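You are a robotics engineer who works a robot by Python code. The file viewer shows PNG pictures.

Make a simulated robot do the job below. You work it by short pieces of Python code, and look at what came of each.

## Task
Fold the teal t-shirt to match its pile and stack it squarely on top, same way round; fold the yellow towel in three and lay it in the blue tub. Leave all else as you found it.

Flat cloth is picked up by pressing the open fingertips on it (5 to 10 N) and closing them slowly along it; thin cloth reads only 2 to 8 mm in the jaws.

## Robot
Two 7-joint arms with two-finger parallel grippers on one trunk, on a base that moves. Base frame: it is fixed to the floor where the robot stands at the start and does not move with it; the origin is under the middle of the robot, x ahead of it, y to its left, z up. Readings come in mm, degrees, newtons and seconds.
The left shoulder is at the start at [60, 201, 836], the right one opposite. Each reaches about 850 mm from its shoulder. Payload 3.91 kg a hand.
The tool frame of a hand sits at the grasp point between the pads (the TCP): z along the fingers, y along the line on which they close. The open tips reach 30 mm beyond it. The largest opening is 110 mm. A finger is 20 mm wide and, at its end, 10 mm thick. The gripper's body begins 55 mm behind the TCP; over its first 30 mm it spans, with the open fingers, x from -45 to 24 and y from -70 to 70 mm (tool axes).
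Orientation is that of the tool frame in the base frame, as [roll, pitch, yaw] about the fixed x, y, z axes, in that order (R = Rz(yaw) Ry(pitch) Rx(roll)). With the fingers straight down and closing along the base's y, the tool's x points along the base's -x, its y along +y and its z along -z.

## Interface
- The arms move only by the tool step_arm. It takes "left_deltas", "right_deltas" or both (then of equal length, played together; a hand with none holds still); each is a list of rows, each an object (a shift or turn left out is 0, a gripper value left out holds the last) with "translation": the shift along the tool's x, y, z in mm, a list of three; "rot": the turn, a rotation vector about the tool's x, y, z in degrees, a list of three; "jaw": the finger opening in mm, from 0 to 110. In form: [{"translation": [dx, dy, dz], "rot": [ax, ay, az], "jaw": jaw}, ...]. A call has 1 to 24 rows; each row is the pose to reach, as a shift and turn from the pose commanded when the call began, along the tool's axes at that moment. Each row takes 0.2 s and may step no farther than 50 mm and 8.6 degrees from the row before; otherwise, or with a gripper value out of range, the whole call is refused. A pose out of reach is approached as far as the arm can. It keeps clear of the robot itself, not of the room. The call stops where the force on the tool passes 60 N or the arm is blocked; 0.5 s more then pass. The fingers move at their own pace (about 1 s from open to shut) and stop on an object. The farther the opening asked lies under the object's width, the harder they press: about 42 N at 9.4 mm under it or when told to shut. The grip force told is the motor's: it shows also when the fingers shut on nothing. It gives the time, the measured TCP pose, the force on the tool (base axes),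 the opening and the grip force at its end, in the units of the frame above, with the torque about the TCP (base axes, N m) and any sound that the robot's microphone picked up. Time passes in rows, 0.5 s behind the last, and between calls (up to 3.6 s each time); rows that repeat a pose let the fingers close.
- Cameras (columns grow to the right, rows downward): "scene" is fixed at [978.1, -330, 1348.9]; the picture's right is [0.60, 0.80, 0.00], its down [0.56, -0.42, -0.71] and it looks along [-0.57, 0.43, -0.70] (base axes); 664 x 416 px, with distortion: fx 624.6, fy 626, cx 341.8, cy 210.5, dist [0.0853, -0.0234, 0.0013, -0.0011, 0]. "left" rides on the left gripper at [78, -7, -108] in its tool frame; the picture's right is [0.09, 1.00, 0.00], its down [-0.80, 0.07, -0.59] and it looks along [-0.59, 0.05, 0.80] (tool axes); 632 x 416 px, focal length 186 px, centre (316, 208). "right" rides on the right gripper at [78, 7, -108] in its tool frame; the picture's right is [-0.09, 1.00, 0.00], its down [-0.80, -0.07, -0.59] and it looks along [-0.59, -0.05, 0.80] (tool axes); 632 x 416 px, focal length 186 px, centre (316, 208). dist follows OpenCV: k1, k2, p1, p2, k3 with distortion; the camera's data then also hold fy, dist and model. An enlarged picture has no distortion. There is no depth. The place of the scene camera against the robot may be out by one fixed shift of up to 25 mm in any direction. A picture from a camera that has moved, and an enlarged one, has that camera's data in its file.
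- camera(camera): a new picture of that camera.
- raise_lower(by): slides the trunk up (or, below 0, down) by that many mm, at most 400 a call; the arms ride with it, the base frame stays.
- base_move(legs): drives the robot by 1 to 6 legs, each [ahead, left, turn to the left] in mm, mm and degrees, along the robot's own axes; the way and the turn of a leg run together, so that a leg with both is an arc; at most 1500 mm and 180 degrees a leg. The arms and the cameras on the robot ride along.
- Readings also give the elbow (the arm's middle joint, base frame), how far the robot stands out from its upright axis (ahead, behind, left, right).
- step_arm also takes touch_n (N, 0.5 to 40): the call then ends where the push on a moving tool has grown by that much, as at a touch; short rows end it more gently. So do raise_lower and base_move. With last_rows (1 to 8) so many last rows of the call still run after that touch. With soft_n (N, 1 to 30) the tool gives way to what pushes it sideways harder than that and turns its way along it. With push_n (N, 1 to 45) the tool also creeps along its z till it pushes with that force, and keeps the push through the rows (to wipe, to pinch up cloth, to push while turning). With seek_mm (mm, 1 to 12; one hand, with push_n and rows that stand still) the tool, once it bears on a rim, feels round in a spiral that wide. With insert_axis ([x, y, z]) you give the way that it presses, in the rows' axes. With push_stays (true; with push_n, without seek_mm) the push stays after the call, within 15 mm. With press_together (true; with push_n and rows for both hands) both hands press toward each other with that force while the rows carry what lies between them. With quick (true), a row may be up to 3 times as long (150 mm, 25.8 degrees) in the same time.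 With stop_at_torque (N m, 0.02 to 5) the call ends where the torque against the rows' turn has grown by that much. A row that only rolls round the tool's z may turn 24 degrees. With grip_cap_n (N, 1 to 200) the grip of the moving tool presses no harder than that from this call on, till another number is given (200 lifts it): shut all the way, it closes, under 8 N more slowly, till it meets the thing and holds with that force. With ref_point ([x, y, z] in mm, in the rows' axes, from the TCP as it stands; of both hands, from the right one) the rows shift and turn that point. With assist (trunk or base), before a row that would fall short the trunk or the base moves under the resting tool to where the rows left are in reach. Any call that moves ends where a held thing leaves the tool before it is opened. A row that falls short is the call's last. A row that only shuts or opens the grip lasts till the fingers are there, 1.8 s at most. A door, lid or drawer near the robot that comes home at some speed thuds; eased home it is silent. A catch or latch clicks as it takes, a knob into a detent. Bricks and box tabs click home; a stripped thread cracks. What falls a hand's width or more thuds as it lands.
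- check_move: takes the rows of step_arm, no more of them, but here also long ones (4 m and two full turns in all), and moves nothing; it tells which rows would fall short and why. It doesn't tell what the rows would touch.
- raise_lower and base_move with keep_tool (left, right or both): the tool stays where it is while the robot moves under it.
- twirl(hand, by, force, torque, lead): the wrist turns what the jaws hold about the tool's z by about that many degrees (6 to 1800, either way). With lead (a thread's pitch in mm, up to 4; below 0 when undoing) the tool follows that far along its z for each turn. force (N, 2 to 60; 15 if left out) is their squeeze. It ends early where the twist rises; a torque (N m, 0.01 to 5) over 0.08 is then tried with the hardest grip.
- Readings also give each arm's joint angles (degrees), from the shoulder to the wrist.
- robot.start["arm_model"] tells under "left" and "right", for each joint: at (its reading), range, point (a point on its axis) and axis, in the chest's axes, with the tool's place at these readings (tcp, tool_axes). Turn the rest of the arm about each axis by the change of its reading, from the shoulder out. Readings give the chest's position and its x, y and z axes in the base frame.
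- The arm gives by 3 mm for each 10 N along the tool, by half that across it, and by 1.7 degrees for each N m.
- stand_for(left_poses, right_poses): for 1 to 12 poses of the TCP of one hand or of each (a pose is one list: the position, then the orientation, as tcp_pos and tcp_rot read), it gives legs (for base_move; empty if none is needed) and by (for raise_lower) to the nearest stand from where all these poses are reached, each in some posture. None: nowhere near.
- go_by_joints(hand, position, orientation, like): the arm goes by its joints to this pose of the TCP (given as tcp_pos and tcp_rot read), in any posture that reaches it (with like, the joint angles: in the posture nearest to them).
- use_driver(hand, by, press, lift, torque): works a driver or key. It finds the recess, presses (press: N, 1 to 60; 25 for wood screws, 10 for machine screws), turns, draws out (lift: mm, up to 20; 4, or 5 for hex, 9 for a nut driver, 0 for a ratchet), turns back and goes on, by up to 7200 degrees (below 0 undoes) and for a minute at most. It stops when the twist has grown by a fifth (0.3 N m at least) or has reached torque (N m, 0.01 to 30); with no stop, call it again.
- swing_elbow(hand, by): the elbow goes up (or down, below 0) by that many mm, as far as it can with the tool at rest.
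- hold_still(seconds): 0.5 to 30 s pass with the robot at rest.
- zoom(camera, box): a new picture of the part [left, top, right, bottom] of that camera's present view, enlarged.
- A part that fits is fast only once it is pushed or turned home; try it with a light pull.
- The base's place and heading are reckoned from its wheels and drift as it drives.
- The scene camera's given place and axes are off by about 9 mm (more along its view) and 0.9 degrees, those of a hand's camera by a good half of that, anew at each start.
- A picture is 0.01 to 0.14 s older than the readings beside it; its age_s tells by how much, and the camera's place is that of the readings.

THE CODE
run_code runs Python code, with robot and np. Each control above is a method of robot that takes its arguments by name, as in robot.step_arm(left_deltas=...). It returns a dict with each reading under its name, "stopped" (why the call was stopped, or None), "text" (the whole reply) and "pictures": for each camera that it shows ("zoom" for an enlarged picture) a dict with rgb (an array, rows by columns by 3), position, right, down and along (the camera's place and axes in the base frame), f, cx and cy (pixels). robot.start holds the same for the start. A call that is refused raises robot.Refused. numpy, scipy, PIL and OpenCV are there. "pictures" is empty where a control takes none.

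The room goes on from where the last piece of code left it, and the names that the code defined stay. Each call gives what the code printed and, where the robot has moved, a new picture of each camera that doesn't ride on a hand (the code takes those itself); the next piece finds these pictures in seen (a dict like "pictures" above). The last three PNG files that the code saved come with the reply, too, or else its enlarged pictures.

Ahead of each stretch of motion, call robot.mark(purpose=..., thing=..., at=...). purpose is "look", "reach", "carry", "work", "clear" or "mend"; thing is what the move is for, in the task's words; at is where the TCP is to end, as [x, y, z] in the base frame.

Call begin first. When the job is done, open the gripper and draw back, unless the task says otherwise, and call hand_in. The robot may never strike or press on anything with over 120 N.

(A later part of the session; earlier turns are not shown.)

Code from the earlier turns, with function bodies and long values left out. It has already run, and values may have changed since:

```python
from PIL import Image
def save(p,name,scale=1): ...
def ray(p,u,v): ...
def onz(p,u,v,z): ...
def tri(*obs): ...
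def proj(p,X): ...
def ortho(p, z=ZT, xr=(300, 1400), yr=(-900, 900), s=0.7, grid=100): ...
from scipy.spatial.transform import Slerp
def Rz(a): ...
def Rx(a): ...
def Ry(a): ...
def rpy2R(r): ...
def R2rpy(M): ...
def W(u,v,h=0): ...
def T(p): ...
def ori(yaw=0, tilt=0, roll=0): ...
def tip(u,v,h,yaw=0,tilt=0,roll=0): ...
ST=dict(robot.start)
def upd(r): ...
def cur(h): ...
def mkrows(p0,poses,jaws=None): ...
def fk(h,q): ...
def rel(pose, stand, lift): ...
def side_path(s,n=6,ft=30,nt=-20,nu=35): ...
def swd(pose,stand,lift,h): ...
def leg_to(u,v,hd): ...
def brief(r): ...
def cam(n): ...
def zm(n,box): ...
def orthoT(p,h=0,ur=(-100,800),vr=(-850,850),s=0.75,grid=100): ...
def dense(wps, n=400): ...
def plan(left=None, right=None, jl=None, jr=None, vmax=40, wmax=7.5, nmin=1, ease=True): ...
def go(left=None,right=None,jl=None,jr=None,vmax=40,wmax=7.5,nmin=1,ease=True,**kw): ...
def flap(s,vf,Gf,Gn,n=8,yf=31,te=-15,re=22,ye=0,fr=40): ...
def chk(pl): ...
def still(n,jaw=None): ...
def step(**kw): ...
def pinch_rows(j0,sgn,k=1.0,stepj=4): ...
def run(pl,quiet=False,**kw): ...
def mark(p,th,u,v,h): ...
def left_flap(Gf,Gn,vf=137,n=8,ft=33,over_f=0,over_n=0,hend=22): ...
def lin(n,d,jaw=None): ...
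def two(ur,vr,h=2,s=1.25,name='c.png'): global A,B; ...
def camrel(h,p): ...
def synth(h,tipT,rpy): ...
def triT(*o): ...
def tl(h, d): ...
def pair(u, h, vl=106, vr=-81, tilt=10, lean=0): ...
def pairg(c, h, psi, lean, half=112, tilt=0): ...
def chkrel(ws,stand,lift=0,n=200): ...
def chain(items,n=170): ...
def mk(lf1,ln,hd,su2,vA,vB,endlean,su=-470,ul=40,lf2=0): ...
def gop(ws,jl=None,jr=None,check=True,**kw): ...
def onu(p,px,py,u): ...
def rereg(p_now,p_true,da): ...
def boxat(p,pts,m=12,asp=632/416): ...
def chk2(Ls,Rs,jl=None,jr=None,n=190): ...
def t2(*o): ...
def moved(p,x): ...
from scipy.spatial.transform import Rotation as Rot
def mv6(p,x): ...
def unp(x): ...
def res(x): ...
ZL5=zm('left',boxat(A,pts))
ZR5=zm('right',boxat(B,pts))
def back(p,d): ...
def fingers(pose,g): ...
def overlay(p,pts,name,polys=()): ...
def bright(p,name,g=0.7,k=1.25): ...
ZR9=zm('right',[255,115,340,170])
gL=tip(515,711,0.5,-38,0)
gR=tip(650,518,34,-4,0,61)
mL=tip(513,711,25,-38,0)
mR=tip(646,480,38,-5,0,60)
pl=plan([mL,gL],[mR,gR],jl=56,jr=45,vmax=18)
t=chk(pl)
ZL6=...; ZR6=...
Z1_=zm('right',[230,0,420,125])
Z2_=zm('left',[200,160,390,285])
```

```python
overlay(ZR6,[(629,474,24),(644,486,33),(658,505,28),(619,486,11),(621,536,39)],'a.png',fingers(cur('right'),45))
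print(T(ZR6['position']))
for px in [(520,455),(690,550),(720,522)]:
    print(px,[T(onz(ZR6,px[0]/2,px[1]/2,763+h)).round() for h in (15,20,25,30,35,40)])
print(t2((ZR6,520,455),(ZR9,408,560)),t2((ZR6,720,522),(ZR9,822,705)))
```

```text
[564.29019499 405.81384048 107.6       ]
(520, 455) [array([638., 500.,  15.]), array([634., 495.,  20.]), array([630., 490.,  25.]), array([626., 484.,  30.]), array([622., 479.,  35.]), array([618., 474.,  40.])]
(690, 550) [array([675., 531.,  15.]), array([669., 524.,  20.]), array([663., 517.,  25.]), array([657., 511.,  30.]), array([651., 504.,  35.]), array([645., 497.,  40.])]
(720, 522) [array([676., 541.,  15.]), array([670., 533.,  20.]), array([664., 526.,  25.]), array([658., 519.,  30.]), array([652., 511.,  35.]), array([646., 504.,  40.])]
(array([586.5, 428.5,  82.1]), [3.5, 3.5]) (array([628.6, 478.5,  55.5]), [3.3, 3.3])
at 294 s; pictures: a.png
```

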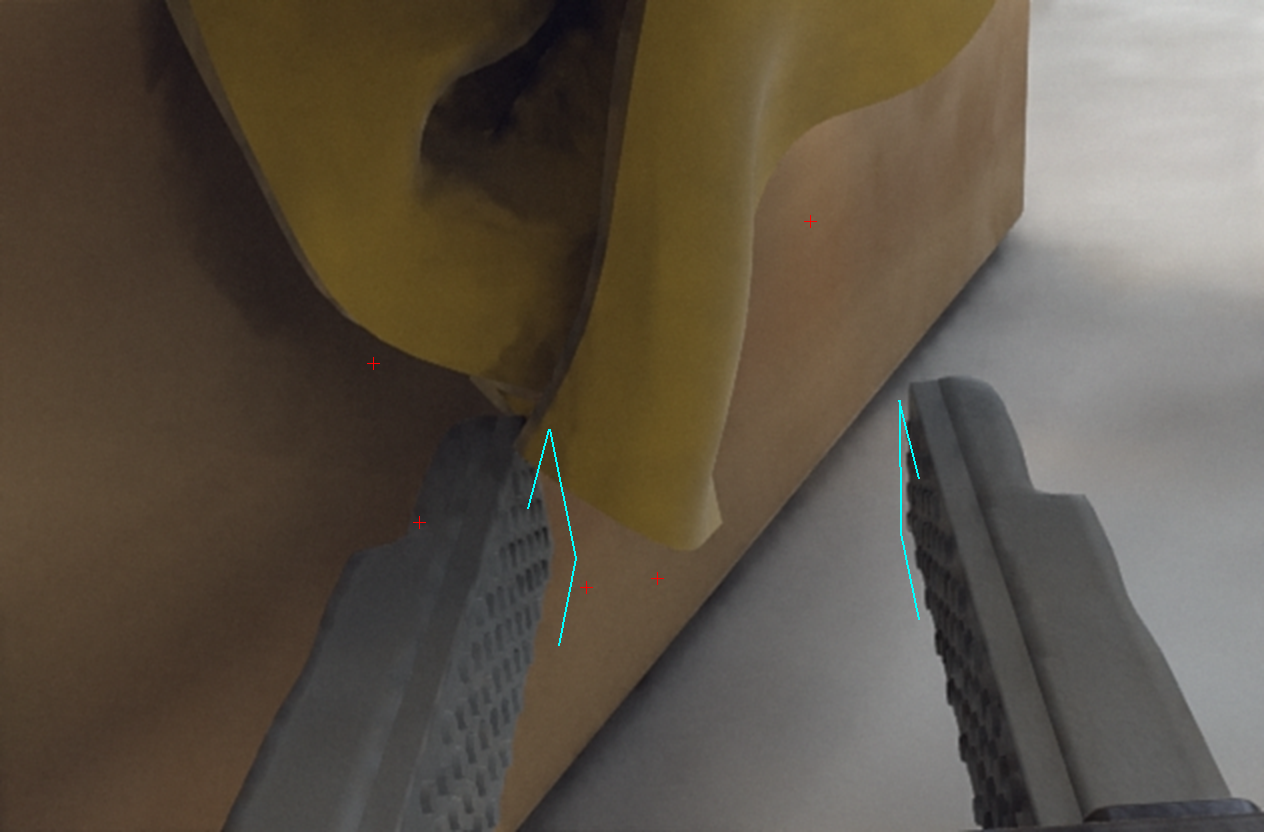

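```python
mark('reach','yellow towel (grip two corners)',515,711,30)
Lr=[{'jaw':j} for j in (48,40,32,24,16,0,0,0,0)]
Rr=[{'translation':[min(3,0.8*(i+1)),0,min(5,1.3*(i+1))],'jaw':j} for i,j in enumerate((39,33,27,21,15,0,0,0,0))]
r=step(left_deltas=Lr,right_deltas=Rr)
ZL6=zm('left',[240,150,400,270]);ZR6=zm('right',[220,110,380,240]);bright(ZL6,'a.png',0.85,1.1);bright(ZR6,'b.png')
```

```text
NOTE ['left_mean force: [-0.33, 0.6, -0.15]', 'right_mean force: [-0.56, -0.42, -0.24]', 'stops so far: 1']
t 301.1 stopped None base [382.3, 339.8, 17.0] chest z 1146.6
  left tip(T) [5.151e+02 7.109e+02 5.000e-01] rot [-179.7, 0.2, 148.9] F [-0.3, 0.7, -0.2] gap 2.7 grip 42.4 q [8.1, 71.8, 1.1, 67.3, -31.3, 42.4, -32.3]
  right tip(T) [647.1 522.4  31.2] rot [119.2, 0.0, -177.0] F [-0.5, -0.5, -0.2] gap 5.7 grip 6.0 q [1.9, 94.1, -15.1, 38.0, 71.1, 58.3, -34.3]
at 301 s; pictures: scene, a.png, b.png
```

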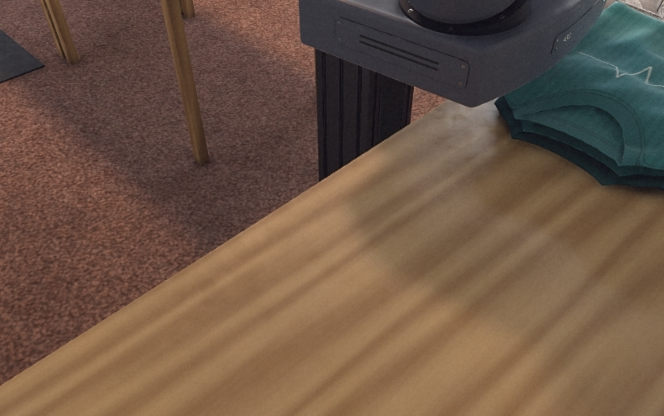

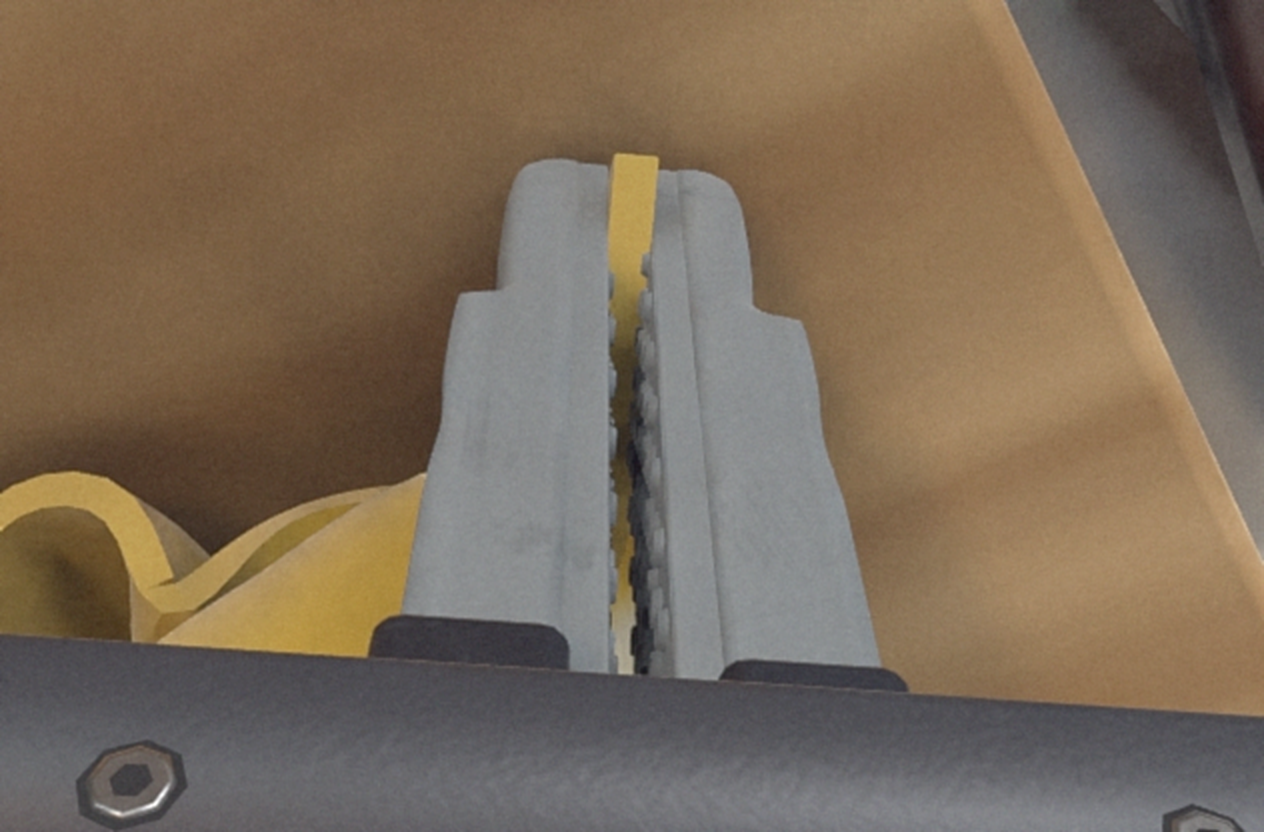

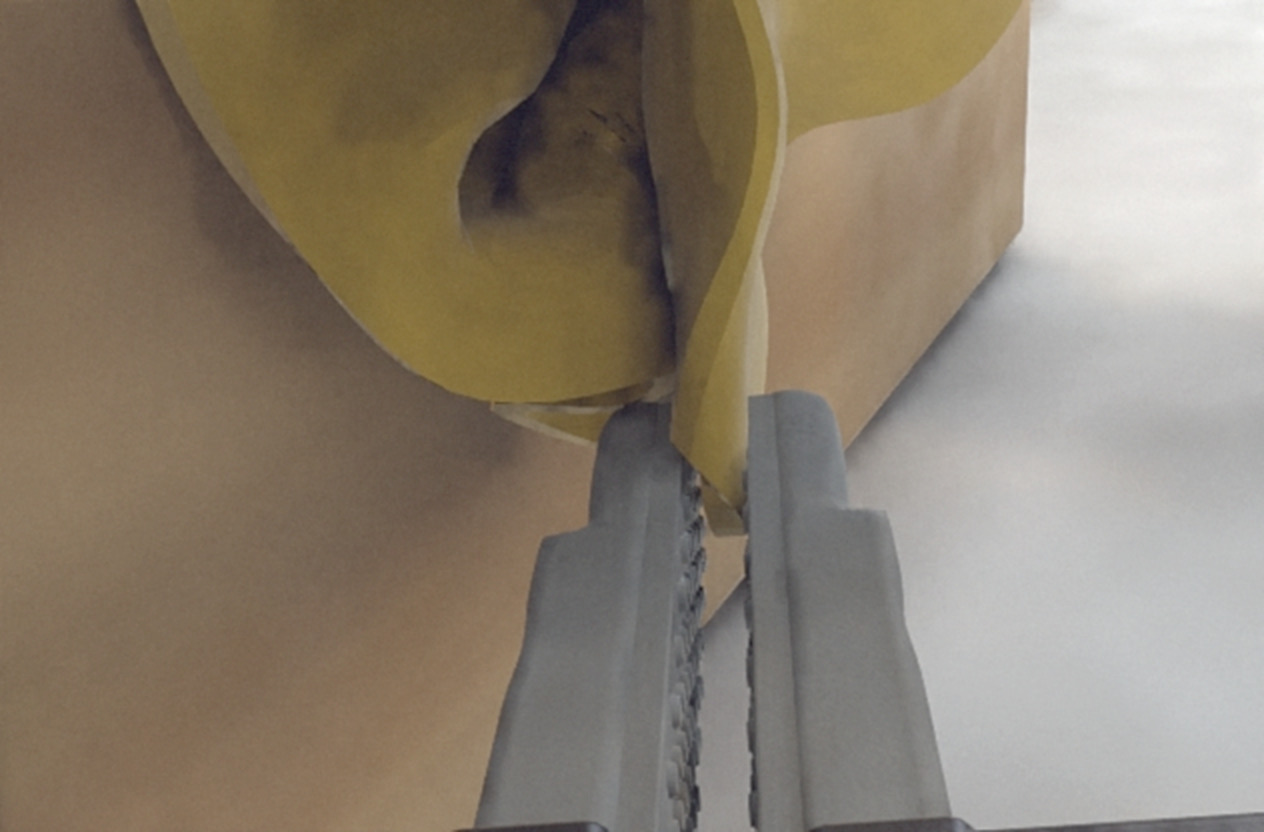

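```python
r=step(right_deltas=still(2,0))
ZR6=zm('right',[220,110,380,240]);bright(ZR6,'b.png')
```

```text
NOTE ['left_mean force: [-0.33, 0.61, -0.15]', 'right_mean force: [-0.56, -0.41, -0.25]', 'stops so far: 1']
t 301.6 stopped None base [382.3, 339.8, 17.0] chest z 1146.6
  left tip(T) [5.151e+02 7.109e+02 5.000e-01] rot [-179.7, 0.2, 148.9] F [-0.4, 0.6, -0.2] gap 2.7 grip 42.2 q [8.1, 71.8, 1.1, 67.3, -31.3, 42.4, -32.3]
  right tip(T) [647.1 522.4  31.2] rot [119.2, 0.0, -177.0] F [-0.6, -0.5, -0.1] gap 5.7 grip 6.5 q [1.9, 94.1, -15.1, 38.0, 71.1, 58.3, -34.3]
at 302 s; pictures: scene, b.png
```

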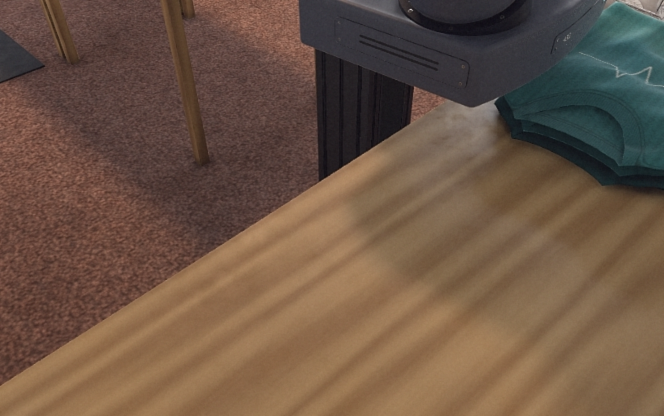

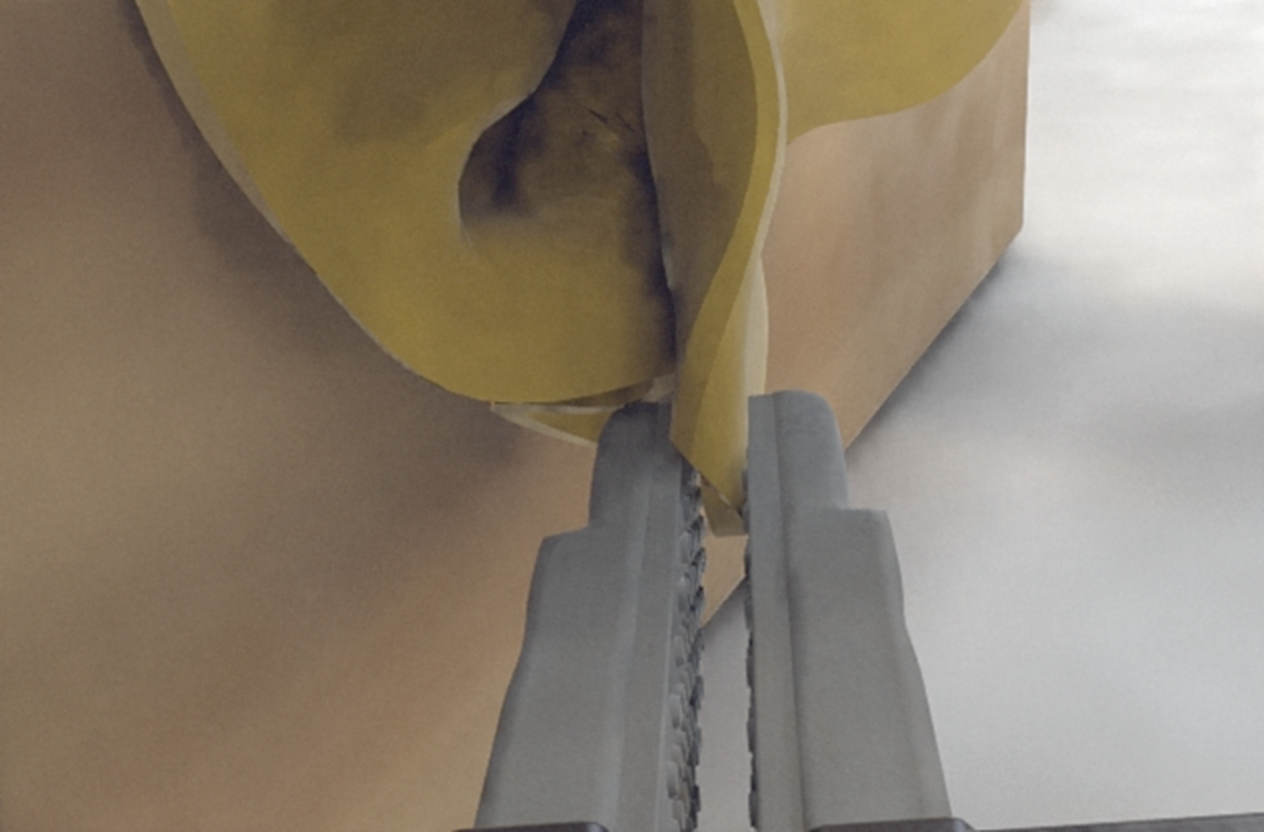

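```python
r=step(right_deltas=still(2,0),grip_cap_n=200)
ZR6=zm('right',[220,110,380,240]);bright(ZR6,'b.png')
```

```text
NOTE ['left_mean force: [-0.32, 0.61, -0.16]', 'right_mean force: [-0.58, -0.42, -0.23]', 'stops so far: 1']
t 302.1 stopped None base [382.3, 339.8, 17.0] chest z 1146.6
  left tip(T) [5.151e+02 7.109e+02 5.000e-01] rot [-179.7, 0.2, 148.9] F [-0.4, 0.7, -0.2] gap 2.7 grip 41.6 q [8.1, 71.8, 1.1, 67.3, -31.3, 42.4, -32.3]
  right tip(T) [647.1 522.4  31.2] rot [119.2, 0.0, -177.0] F [-0.4, -0.4, -0.2] gap 5.7 grip 6.5 q [1.9, 94.1, -15.1, 38.0, 71.1, 58.3, -34.3]
at 302 s; pictures: scene, b.png
```

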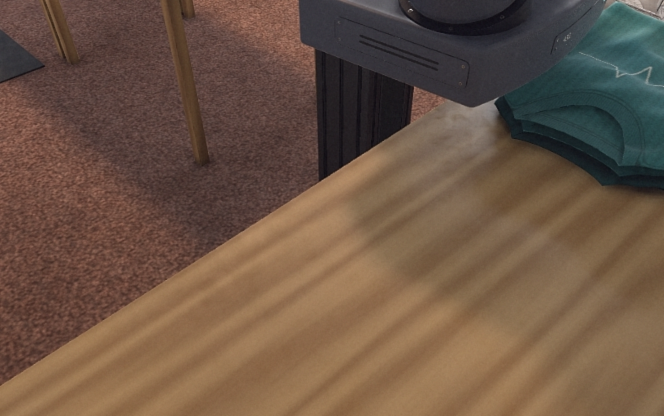

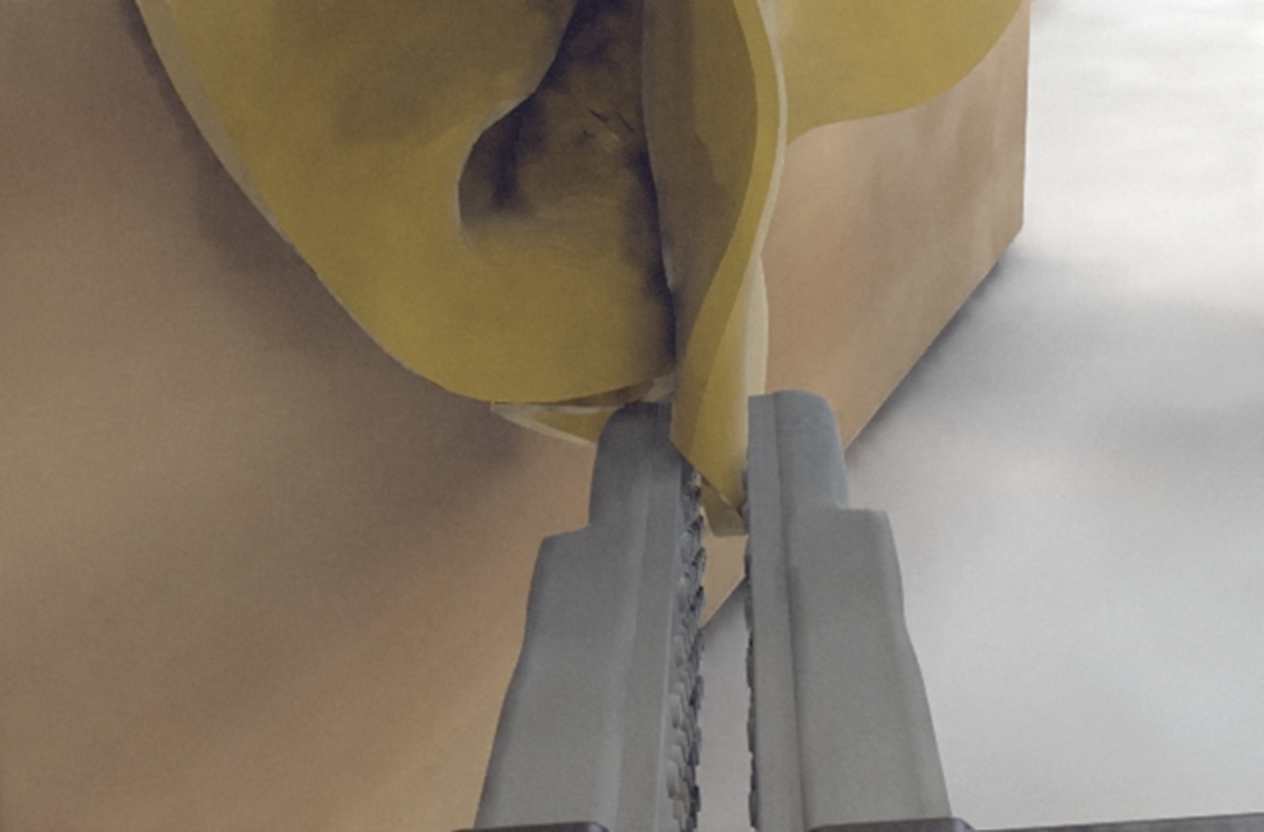

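```python
print(r['text'])
print({k:v for k,v in robot.start.items() if k not in('pictures','arm_model','text')})
```

```text
t: 302.1
left_tcp_pos: [879.2, 717.4, 793.5]
left_tcp_rot: [-179.7, 0.2, 148.9]
left_ft_force: [-0.4, 0.7, -0.2]
left_mean force: [-0.32, 0.61, -0.16]
left_torque: [-0.09, -0.03, -0.01]
left_finger_gap: 2.7
left_grasp_force: 41.6
left_joint angles: [8.1, 71.8, 1.1, 67.3, -31.3, 42.4, -32.3]
left_elbow: [665.0, 715.0, 1230.0]
right_tcp_pos: [1033.9, 519.5, 808.8]
right_tcp_rot: [119.2, 0.0, -177.0]
right_ft_force: [-0.4, -0.4, -0.2]
right_mean force: [-0.58, -0.42, -0.23]
right_torque: [0.05, -0.03, -0.06]
right_finger_gap: 5.7
right_grasp_force: 6.5
right_joint angles: [1.9, 94.1, -15.1, 38.0, 71.1, 58.3, -34.3]
right_elbow: [825.0, 258.0, 1121.0]
right joints allow a turn about the tool's z of: [200.0, -140.0]
trunk travel left (down, up): [-589.0, 1.0]
robot x, y, heading: [382.3, 339.8, 17.0]
stands out: [710.0, 290.0, 350.0, 290.0]
chest position: [389.0, 337.5, 1146.6]
chest axes: [[0.9562, 0.2927, -0.0031], [-0.2927, 0.9562, -0.0003], [0.0029, 0.0012, 1.0]]
stops so far: 1
{'stopped': None, 't': 0.0, 'left_tcp_pos': [527.1, 227.5, 956.8], 'left_tcp_rot': [-180.0, -0.1, 180.0], 'left_ft_force': [0.0, 0.0, 0.0], 'left_torque': [0.0, 0.0, 0.0], 'left_finger_gap': 109.9, 'left_grasp_force': 0.1, 'left_joint angles': [-11.8, 28.7, -2.0, 57.7, -18.9, 96.9, 8.3], 'left_elbow': [219.0, 272.0, 1126.0], 'right_tcp_pos': [410.1, -174.4, 978.0], 'right_tcp_rot': [-179.9, -0.1, -179.8], 'right_ft_force': [0.0, 0.0, 0.0], 'right_torque': [0.0, 0.0, 0.0], 'right_finger_gap': 109.9, 'right_grasp_force': 0.2, 'right_joint angles': [-17.0, 11.2, 6.8, 81.4, -19.8, 95.6, 23.1], 'right_elbow': [123.0, -297.0, 1154.0], 'trunk travel left (down, up)': [-280.0, 310.0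], 'robot x, y, heading': [-0.5, -1.6, -0.1], 'stands out': [570.0, 290.0, 340.0, 370.0], 'chest position': [1.5, 0.0, 835.5], 'chest axes': [[1.0, 0.0, -0.0018], [0.0, 1.0, 0.0], [0.0018, 0.0, 1.0]]}
at 302 s; pictures: none, as the robot has not moved
```

```python
def slerpP(a,b,k): return (a[0]+(b[0]-a[0])*k,Slerp([0,1],Rot.from_matrix(np.array([a[1],b[1]])))(k).as_matrix())
L1=tip(520,690,220,-75,0,0);R1=tip(560,450,220,70,50,15)
Ls=[tip(517,708,60,-45,0),L1]
m=slerpP(cur('right'),R1,0.2);Rs=[(W(632,512,90)-30*m[1][:,2],m[1]),R1]
pl=plan(Ls,Rs,jl=0,jr=0,vmax=25);t=chk(pl);print(t)
if t.startswith('every'):
    mark('carry','yellow towel (lift it to spread it)',520,690,250)
    r=run(pl,grip_cap_n=200)
    A=cam('left');B=cam('right')
    im=Image.new('RGB',(1264,416));im.paste(Image.fromarray(A['rgb']),(0,0));im.paste(Image.fromarray(B['rgb']),(632,0));im=im.resize((1896,624));im.save('c.png')
```

```text
every row is in reach
NOTE ['stops so far: 1']
t 305.0 stopped None base [382.3, 339.8, 17.0] chest z 1145.1
  left tip(T) [519.8 689.5 220.2] rot [-179.9, -0.1, 111.6] F [-0.1, 0.1, -0.6] gap 2.7 grip 41.8 q [4.2, 48.9, 13.1, 71.8, -33.1, 65.8, -65.4]
  right tip(T) [559.6 449.1 220. ] rot [157.2, 47.8, -120.5] F [-0.5, 0.1, -0.3] gap 5.4 grip 5.0 q [-6.4, 49.3, -13.9, 89.6, 63.1, 46.3, -104.7]
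at 305 s; pictures: scene, c.png
```

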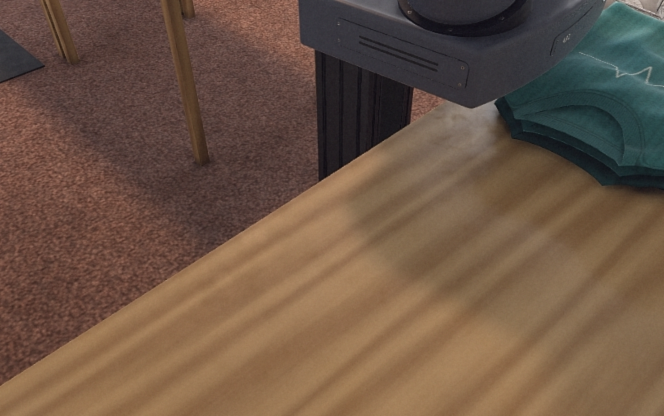

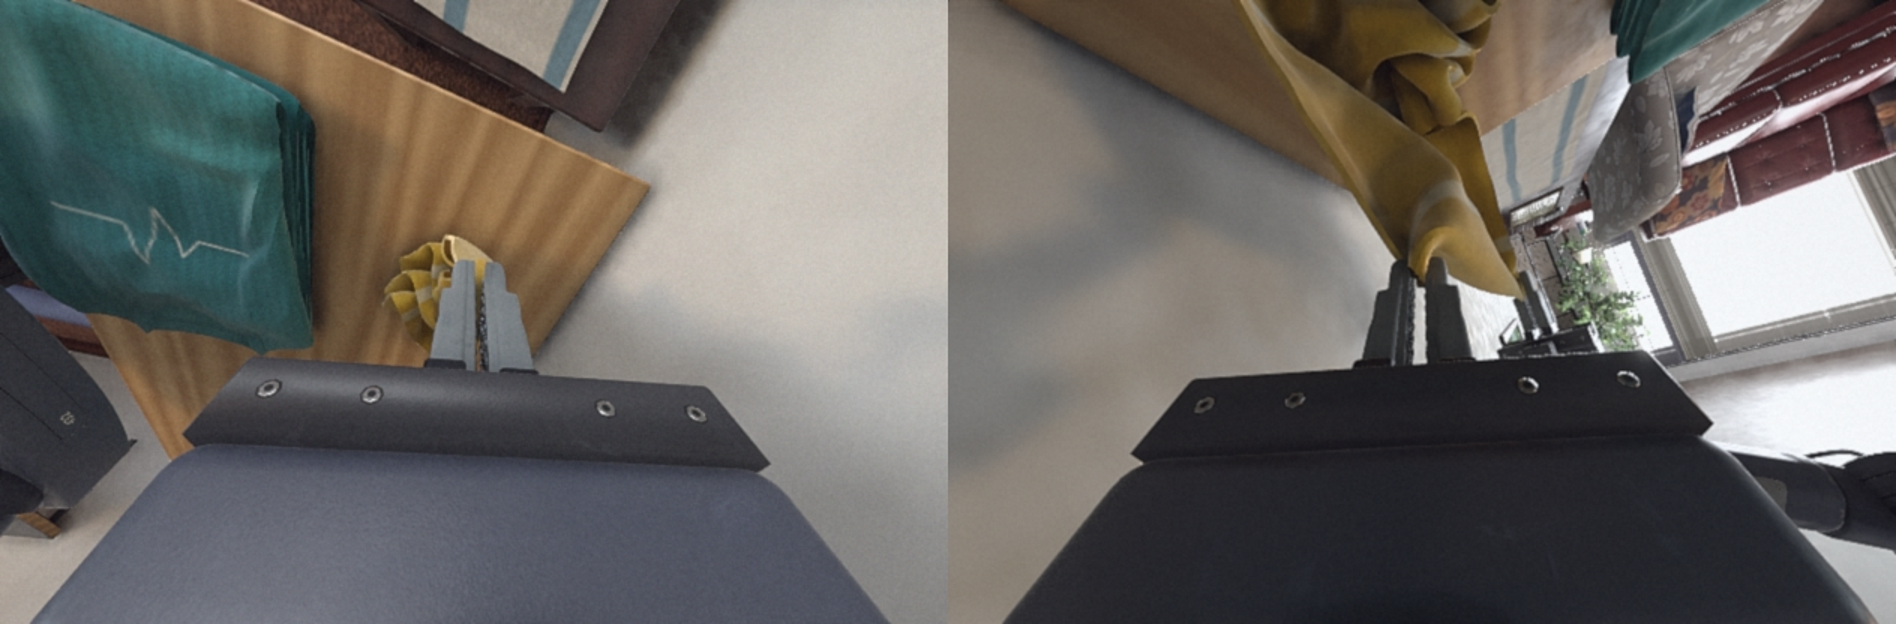

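```python
Z1_=zm('right',[160,0,480,230]);bright(Z1_,'a.png',0.7,1.3)
Z2_=zm('left',[235,135,385,240]);bright(Z2_,'b.png',0.8,1.15)
print(T(Z1_['position']),T(Z2_['position']))
```

```text
[506.765105   302.28107261 250.2       ] [492.64217609 762.86938432 357.4       ]
at 306 s; pictures: a.png, b.png
```

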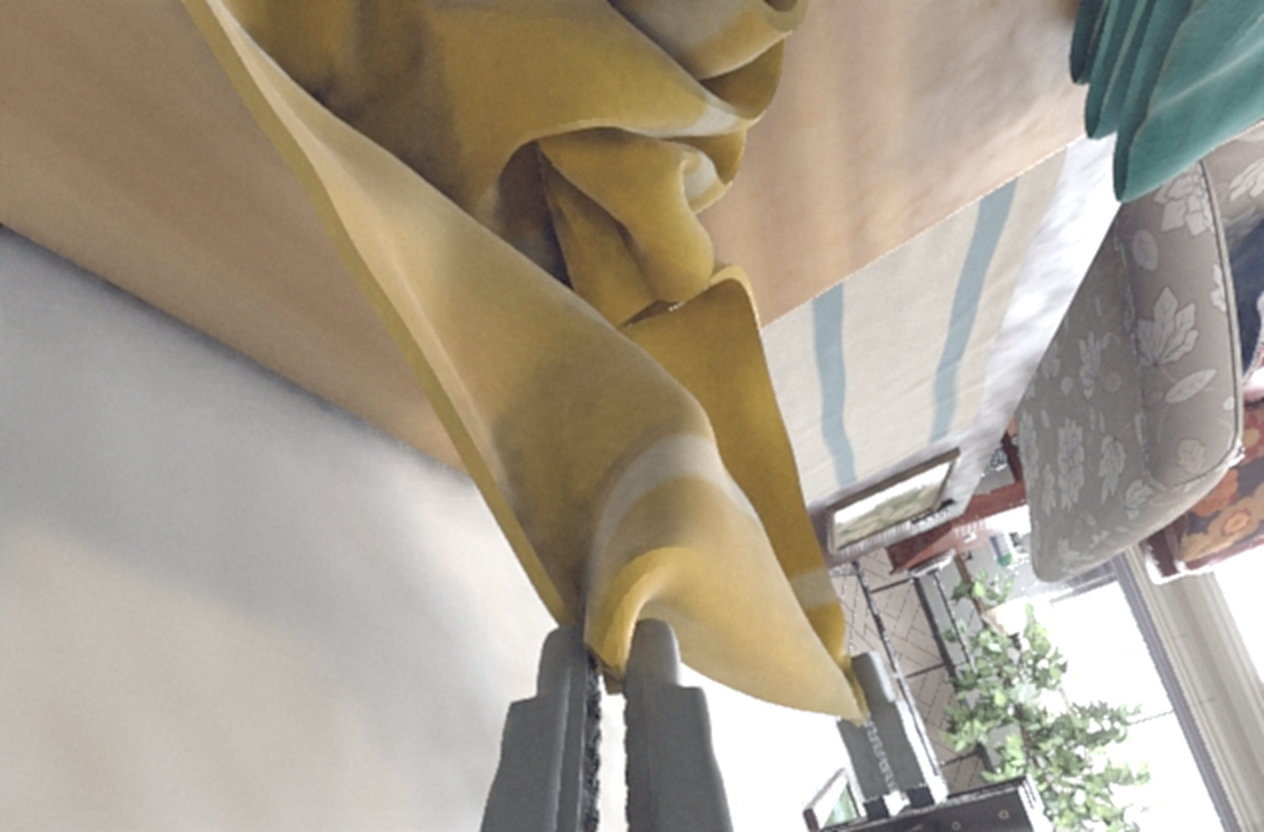

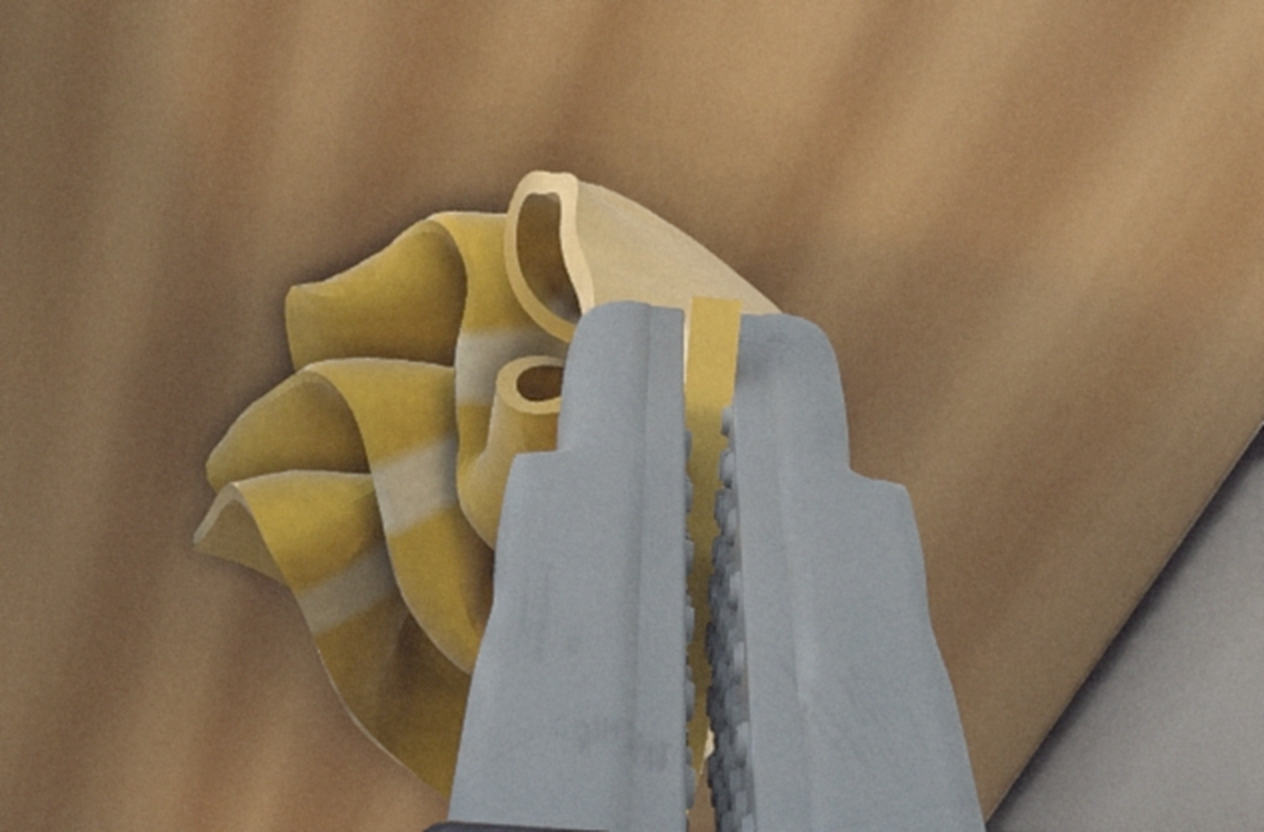

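```python
Ls=[tip(515,685,300,-80,0,8),tip(505,675,390,-85,0,18),tip(495,665,480,-90,0,30),tip(485,655,570,-90,0,42)]
Rs=[tip(548,440,300,35,28,15),tip(525,425,390,-10,15,15),tip(505,410,480,-50,8,25),tip(485,395,570,-90,-10,42)]
pl=plan(Ls,Rs,jl=0,jr=0,vmax=30);t=chk(pl);print(t,len(pl['left'][0]))
if t.startswith('every'):
    mark('carry','yellow towel (lift it to spread it)',485,655,590)
    r=run(pl)
    A=cam('left');B=cam('right')
    im=Image.new('RGB',(1264,416));im.paste(Image.fromarray(A['rgb']),(0,0));im.paste(Image.fromarray(B['rgb']),(632,0));im=im.resize((1896,624));im.save('c.png')
```

```text
every row is in reach 22
NOTE ['stops so far: 1']
t 312.6 stopped None base [382.3, 339.8, 17.0] chest z 1145.1
  left tip(T) [484.  653.6 569. ] rot [137.7, 0.0, 96.8] F [-0.1, -0.2, -0.1] gap 2.7 grip 42.2 q [-0.6, 6.9, 23.9, 83.3, -31.3, 57.2, -75.1]
  right tip(T) [484.1 395.8 570.1] rot [137.2, -7.3, 103.7] F [-0.4, -0.1, -0.5] gap 5.4 grip 4.6 q [-100.6, 34.2, -96.0, 89.1, 14.1, 52.6, 100.6]
at 313 s; pictures: scene, c.png
```

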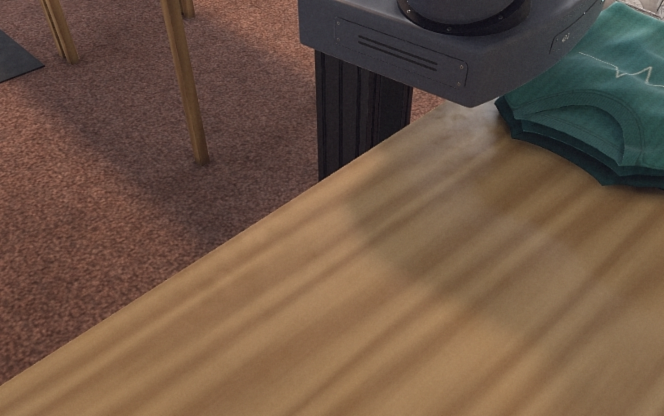

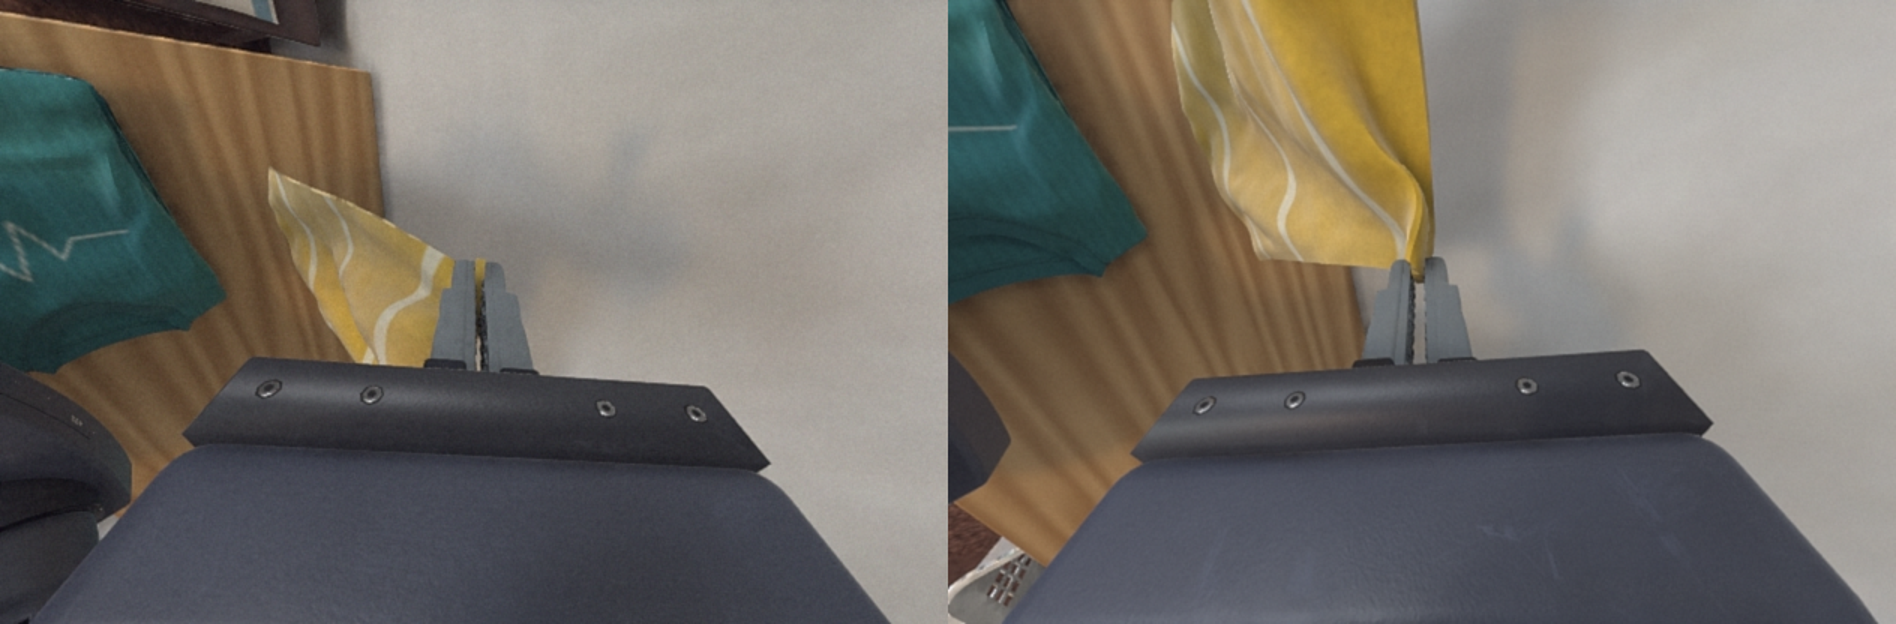

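```python
ZR10=zm('right',[100,0,400,200]);bright(ZR10,'a.png',0.9,1.05)
ZL10=zm('left',[150,95,380,250]);bright(ZL10,'b.png',0.9,1.05)
print(T(ZR10['position']),T(ZL10['position']),T(ST['right_elbow']),T(ST['left_elbow']))
```

```text
[387.44418091 448.08744105 685.8       ] [384.37840386 730.62522792 665.9       ] [ 26.0235019  275.34780234 709.        ] [ 22.47841399 719.87500326 698.        ]
at 316 s; pictures: a.png, b.png
```

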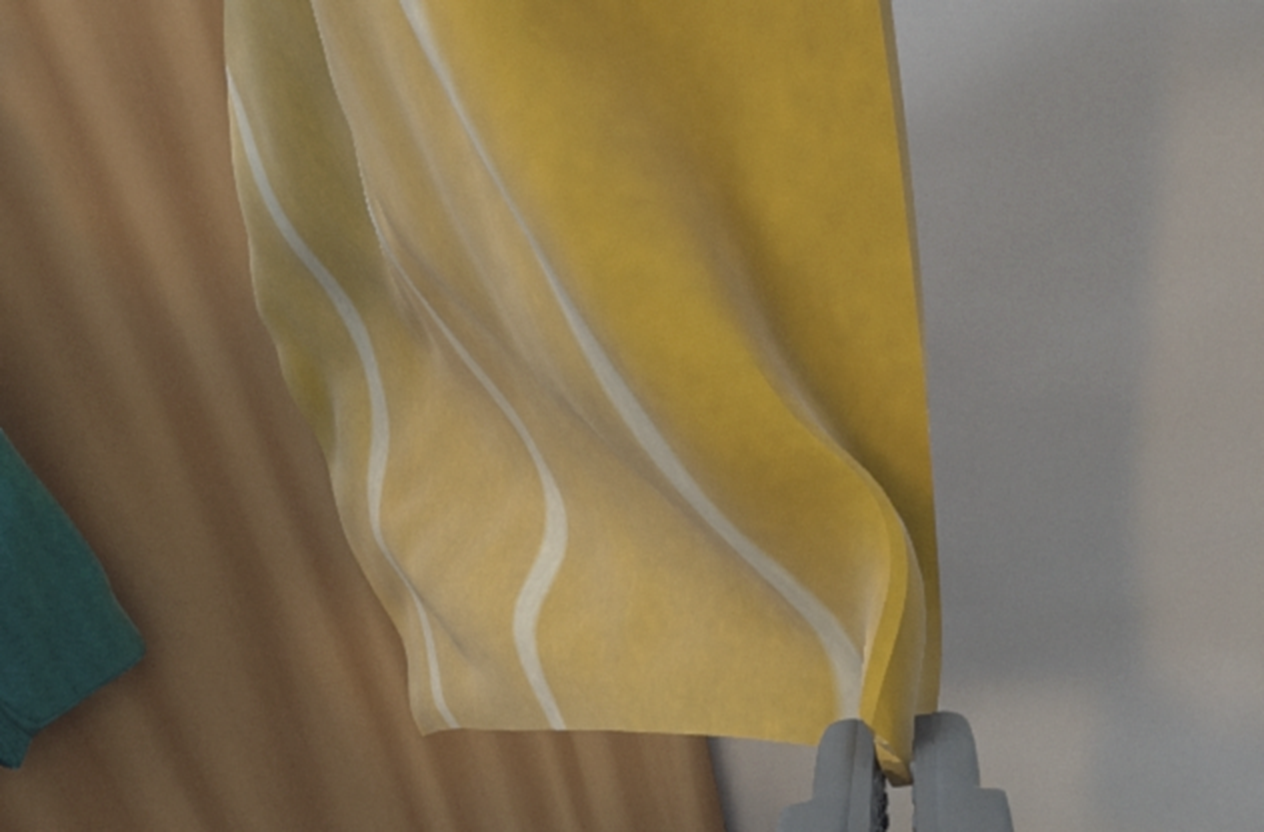

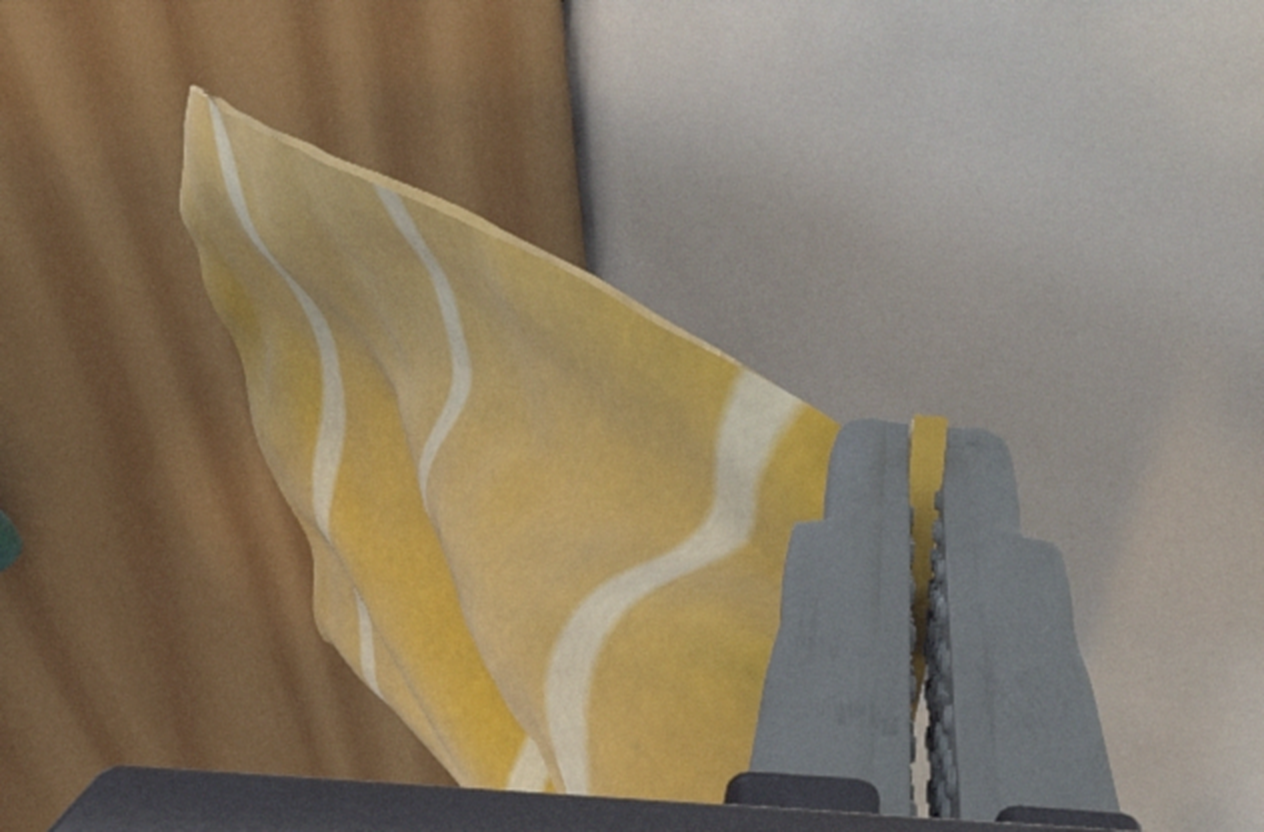

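```python
Z1_=zm('right',[265,95,375,205]);bright(Z1_,'a.png',0.8,1.15)
def onu(p,x,y,u):
    o,d=ray(p,x/2,y/2);a=T(o);b=T(o+100*d)-a;return (a+b*(u-a[0])/b[0]).round()
def onv(p,x,y,v):
    o,d=ray(p,x/2,y/2);a=T(o);b=T(o+100*d)-a;return (a+b*(v-a[1])/b[1]).round()
for x,y in[(195,88),(212,97),(385,187),(770,385)]: print('L',onu(ZL10,x,y,484),onu(ZL10,x,y,495))
for x,y in[(425,735),(450,728),(557,728),(850,735)]: print('R',onu(ZR10,x,y,484),onu(ZR10,x,y,495))
print(t2((ZL10,325,640),(ZR10,405,640)),t2((ZL10,315,560),(ZR10,335,490)),t2((ZL10,245,365),(ZR10,255,300)))
```

```text
L [484. 631. 120.] [495. 620.  60.]
L [484. 633. 148.] [495. 622.  90.]
L [484. 644. 341.] [495. 634. 305.]
L [484. 655. 530.] [495. 646. 515.]
R [484. 304. -17.] [495. 287. -97.]
R [484. 328.  96.] [495. 314.  29.]
R [484. 367. 337.] [495. 358. 298.]
R [484. 400. 552.] [495. 394. 536.]
(array([457.2, 397.9, 201. ]), [3.6, 3.6]) (array([451.7, 467.2, 238.5]), [2.2, 2.2]) (array([454.2, 542.9, 201.3]), [3.0, 3.0])
at 316 s; pictures: a.png
```

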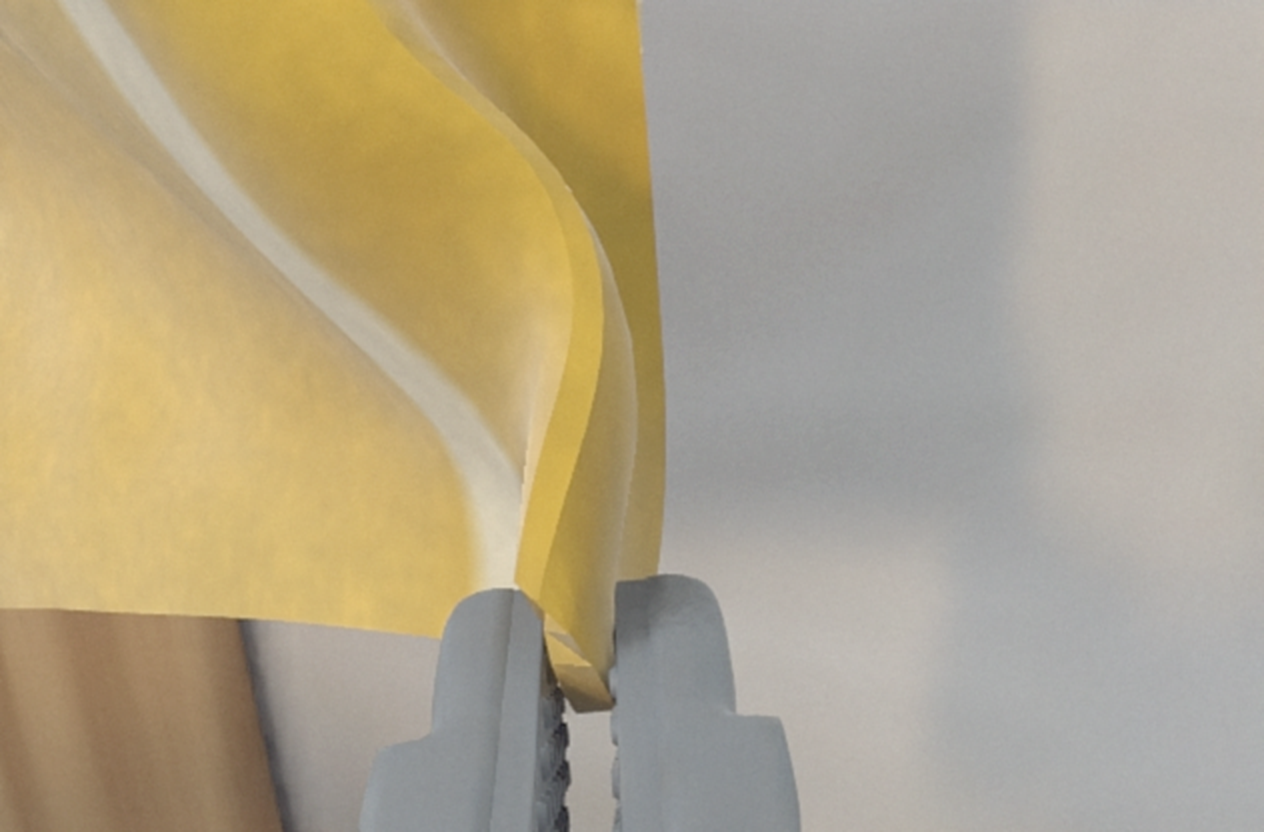

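```python
mark('work','yellow towel (draw its top edge taut)',484,350,590)
r=step(right_deltas=lin(10,tl('right',(0,-45,0))),touch_n=3)
ZR10=zm('right',[100,0,400,200]);bright(ZR10,'b.png',0.9,1.05)
Z1_=zm('right',[265,95,375,205]);bright(Z1_,'a.png',0.8,1.15)
```

```text
NOTE ['stops so far: 1', "stopped in row 8 (right hand): the force on the tool changed by as much as was asked; the commanded pose now lies on the row's line, as far along as the tool got"]
t 317.8 stopped stopped in row 8 (right hand): the force on the tool changed by as much as was asked; the commanded pose now lies on the row's line, as far along as the tool got base [382.3, 339.8, 17.0] chest z 1145.1
  left tip(T) [483.6 651.7 568.8] rot [137.7, 0.0, 96.8] F [0.4, -2.1, -0.4] gap 2.7 grip 42.3 q [-0.8, 6.9, 23.9, 83.5, -31.5, 57.2, -74.8]
  right tip(T) [484.1 371.3 570.2] rot [137.2, -7.4, 103.8] F [-1.2, 1.4, -0.4] gap 5.4 grip 5.5 q [-103.1, 31.6, -99.5, 90.9, 12.9, 52.1, 98.5]
at 319 s; pictures: scene, b.png, a.png
```

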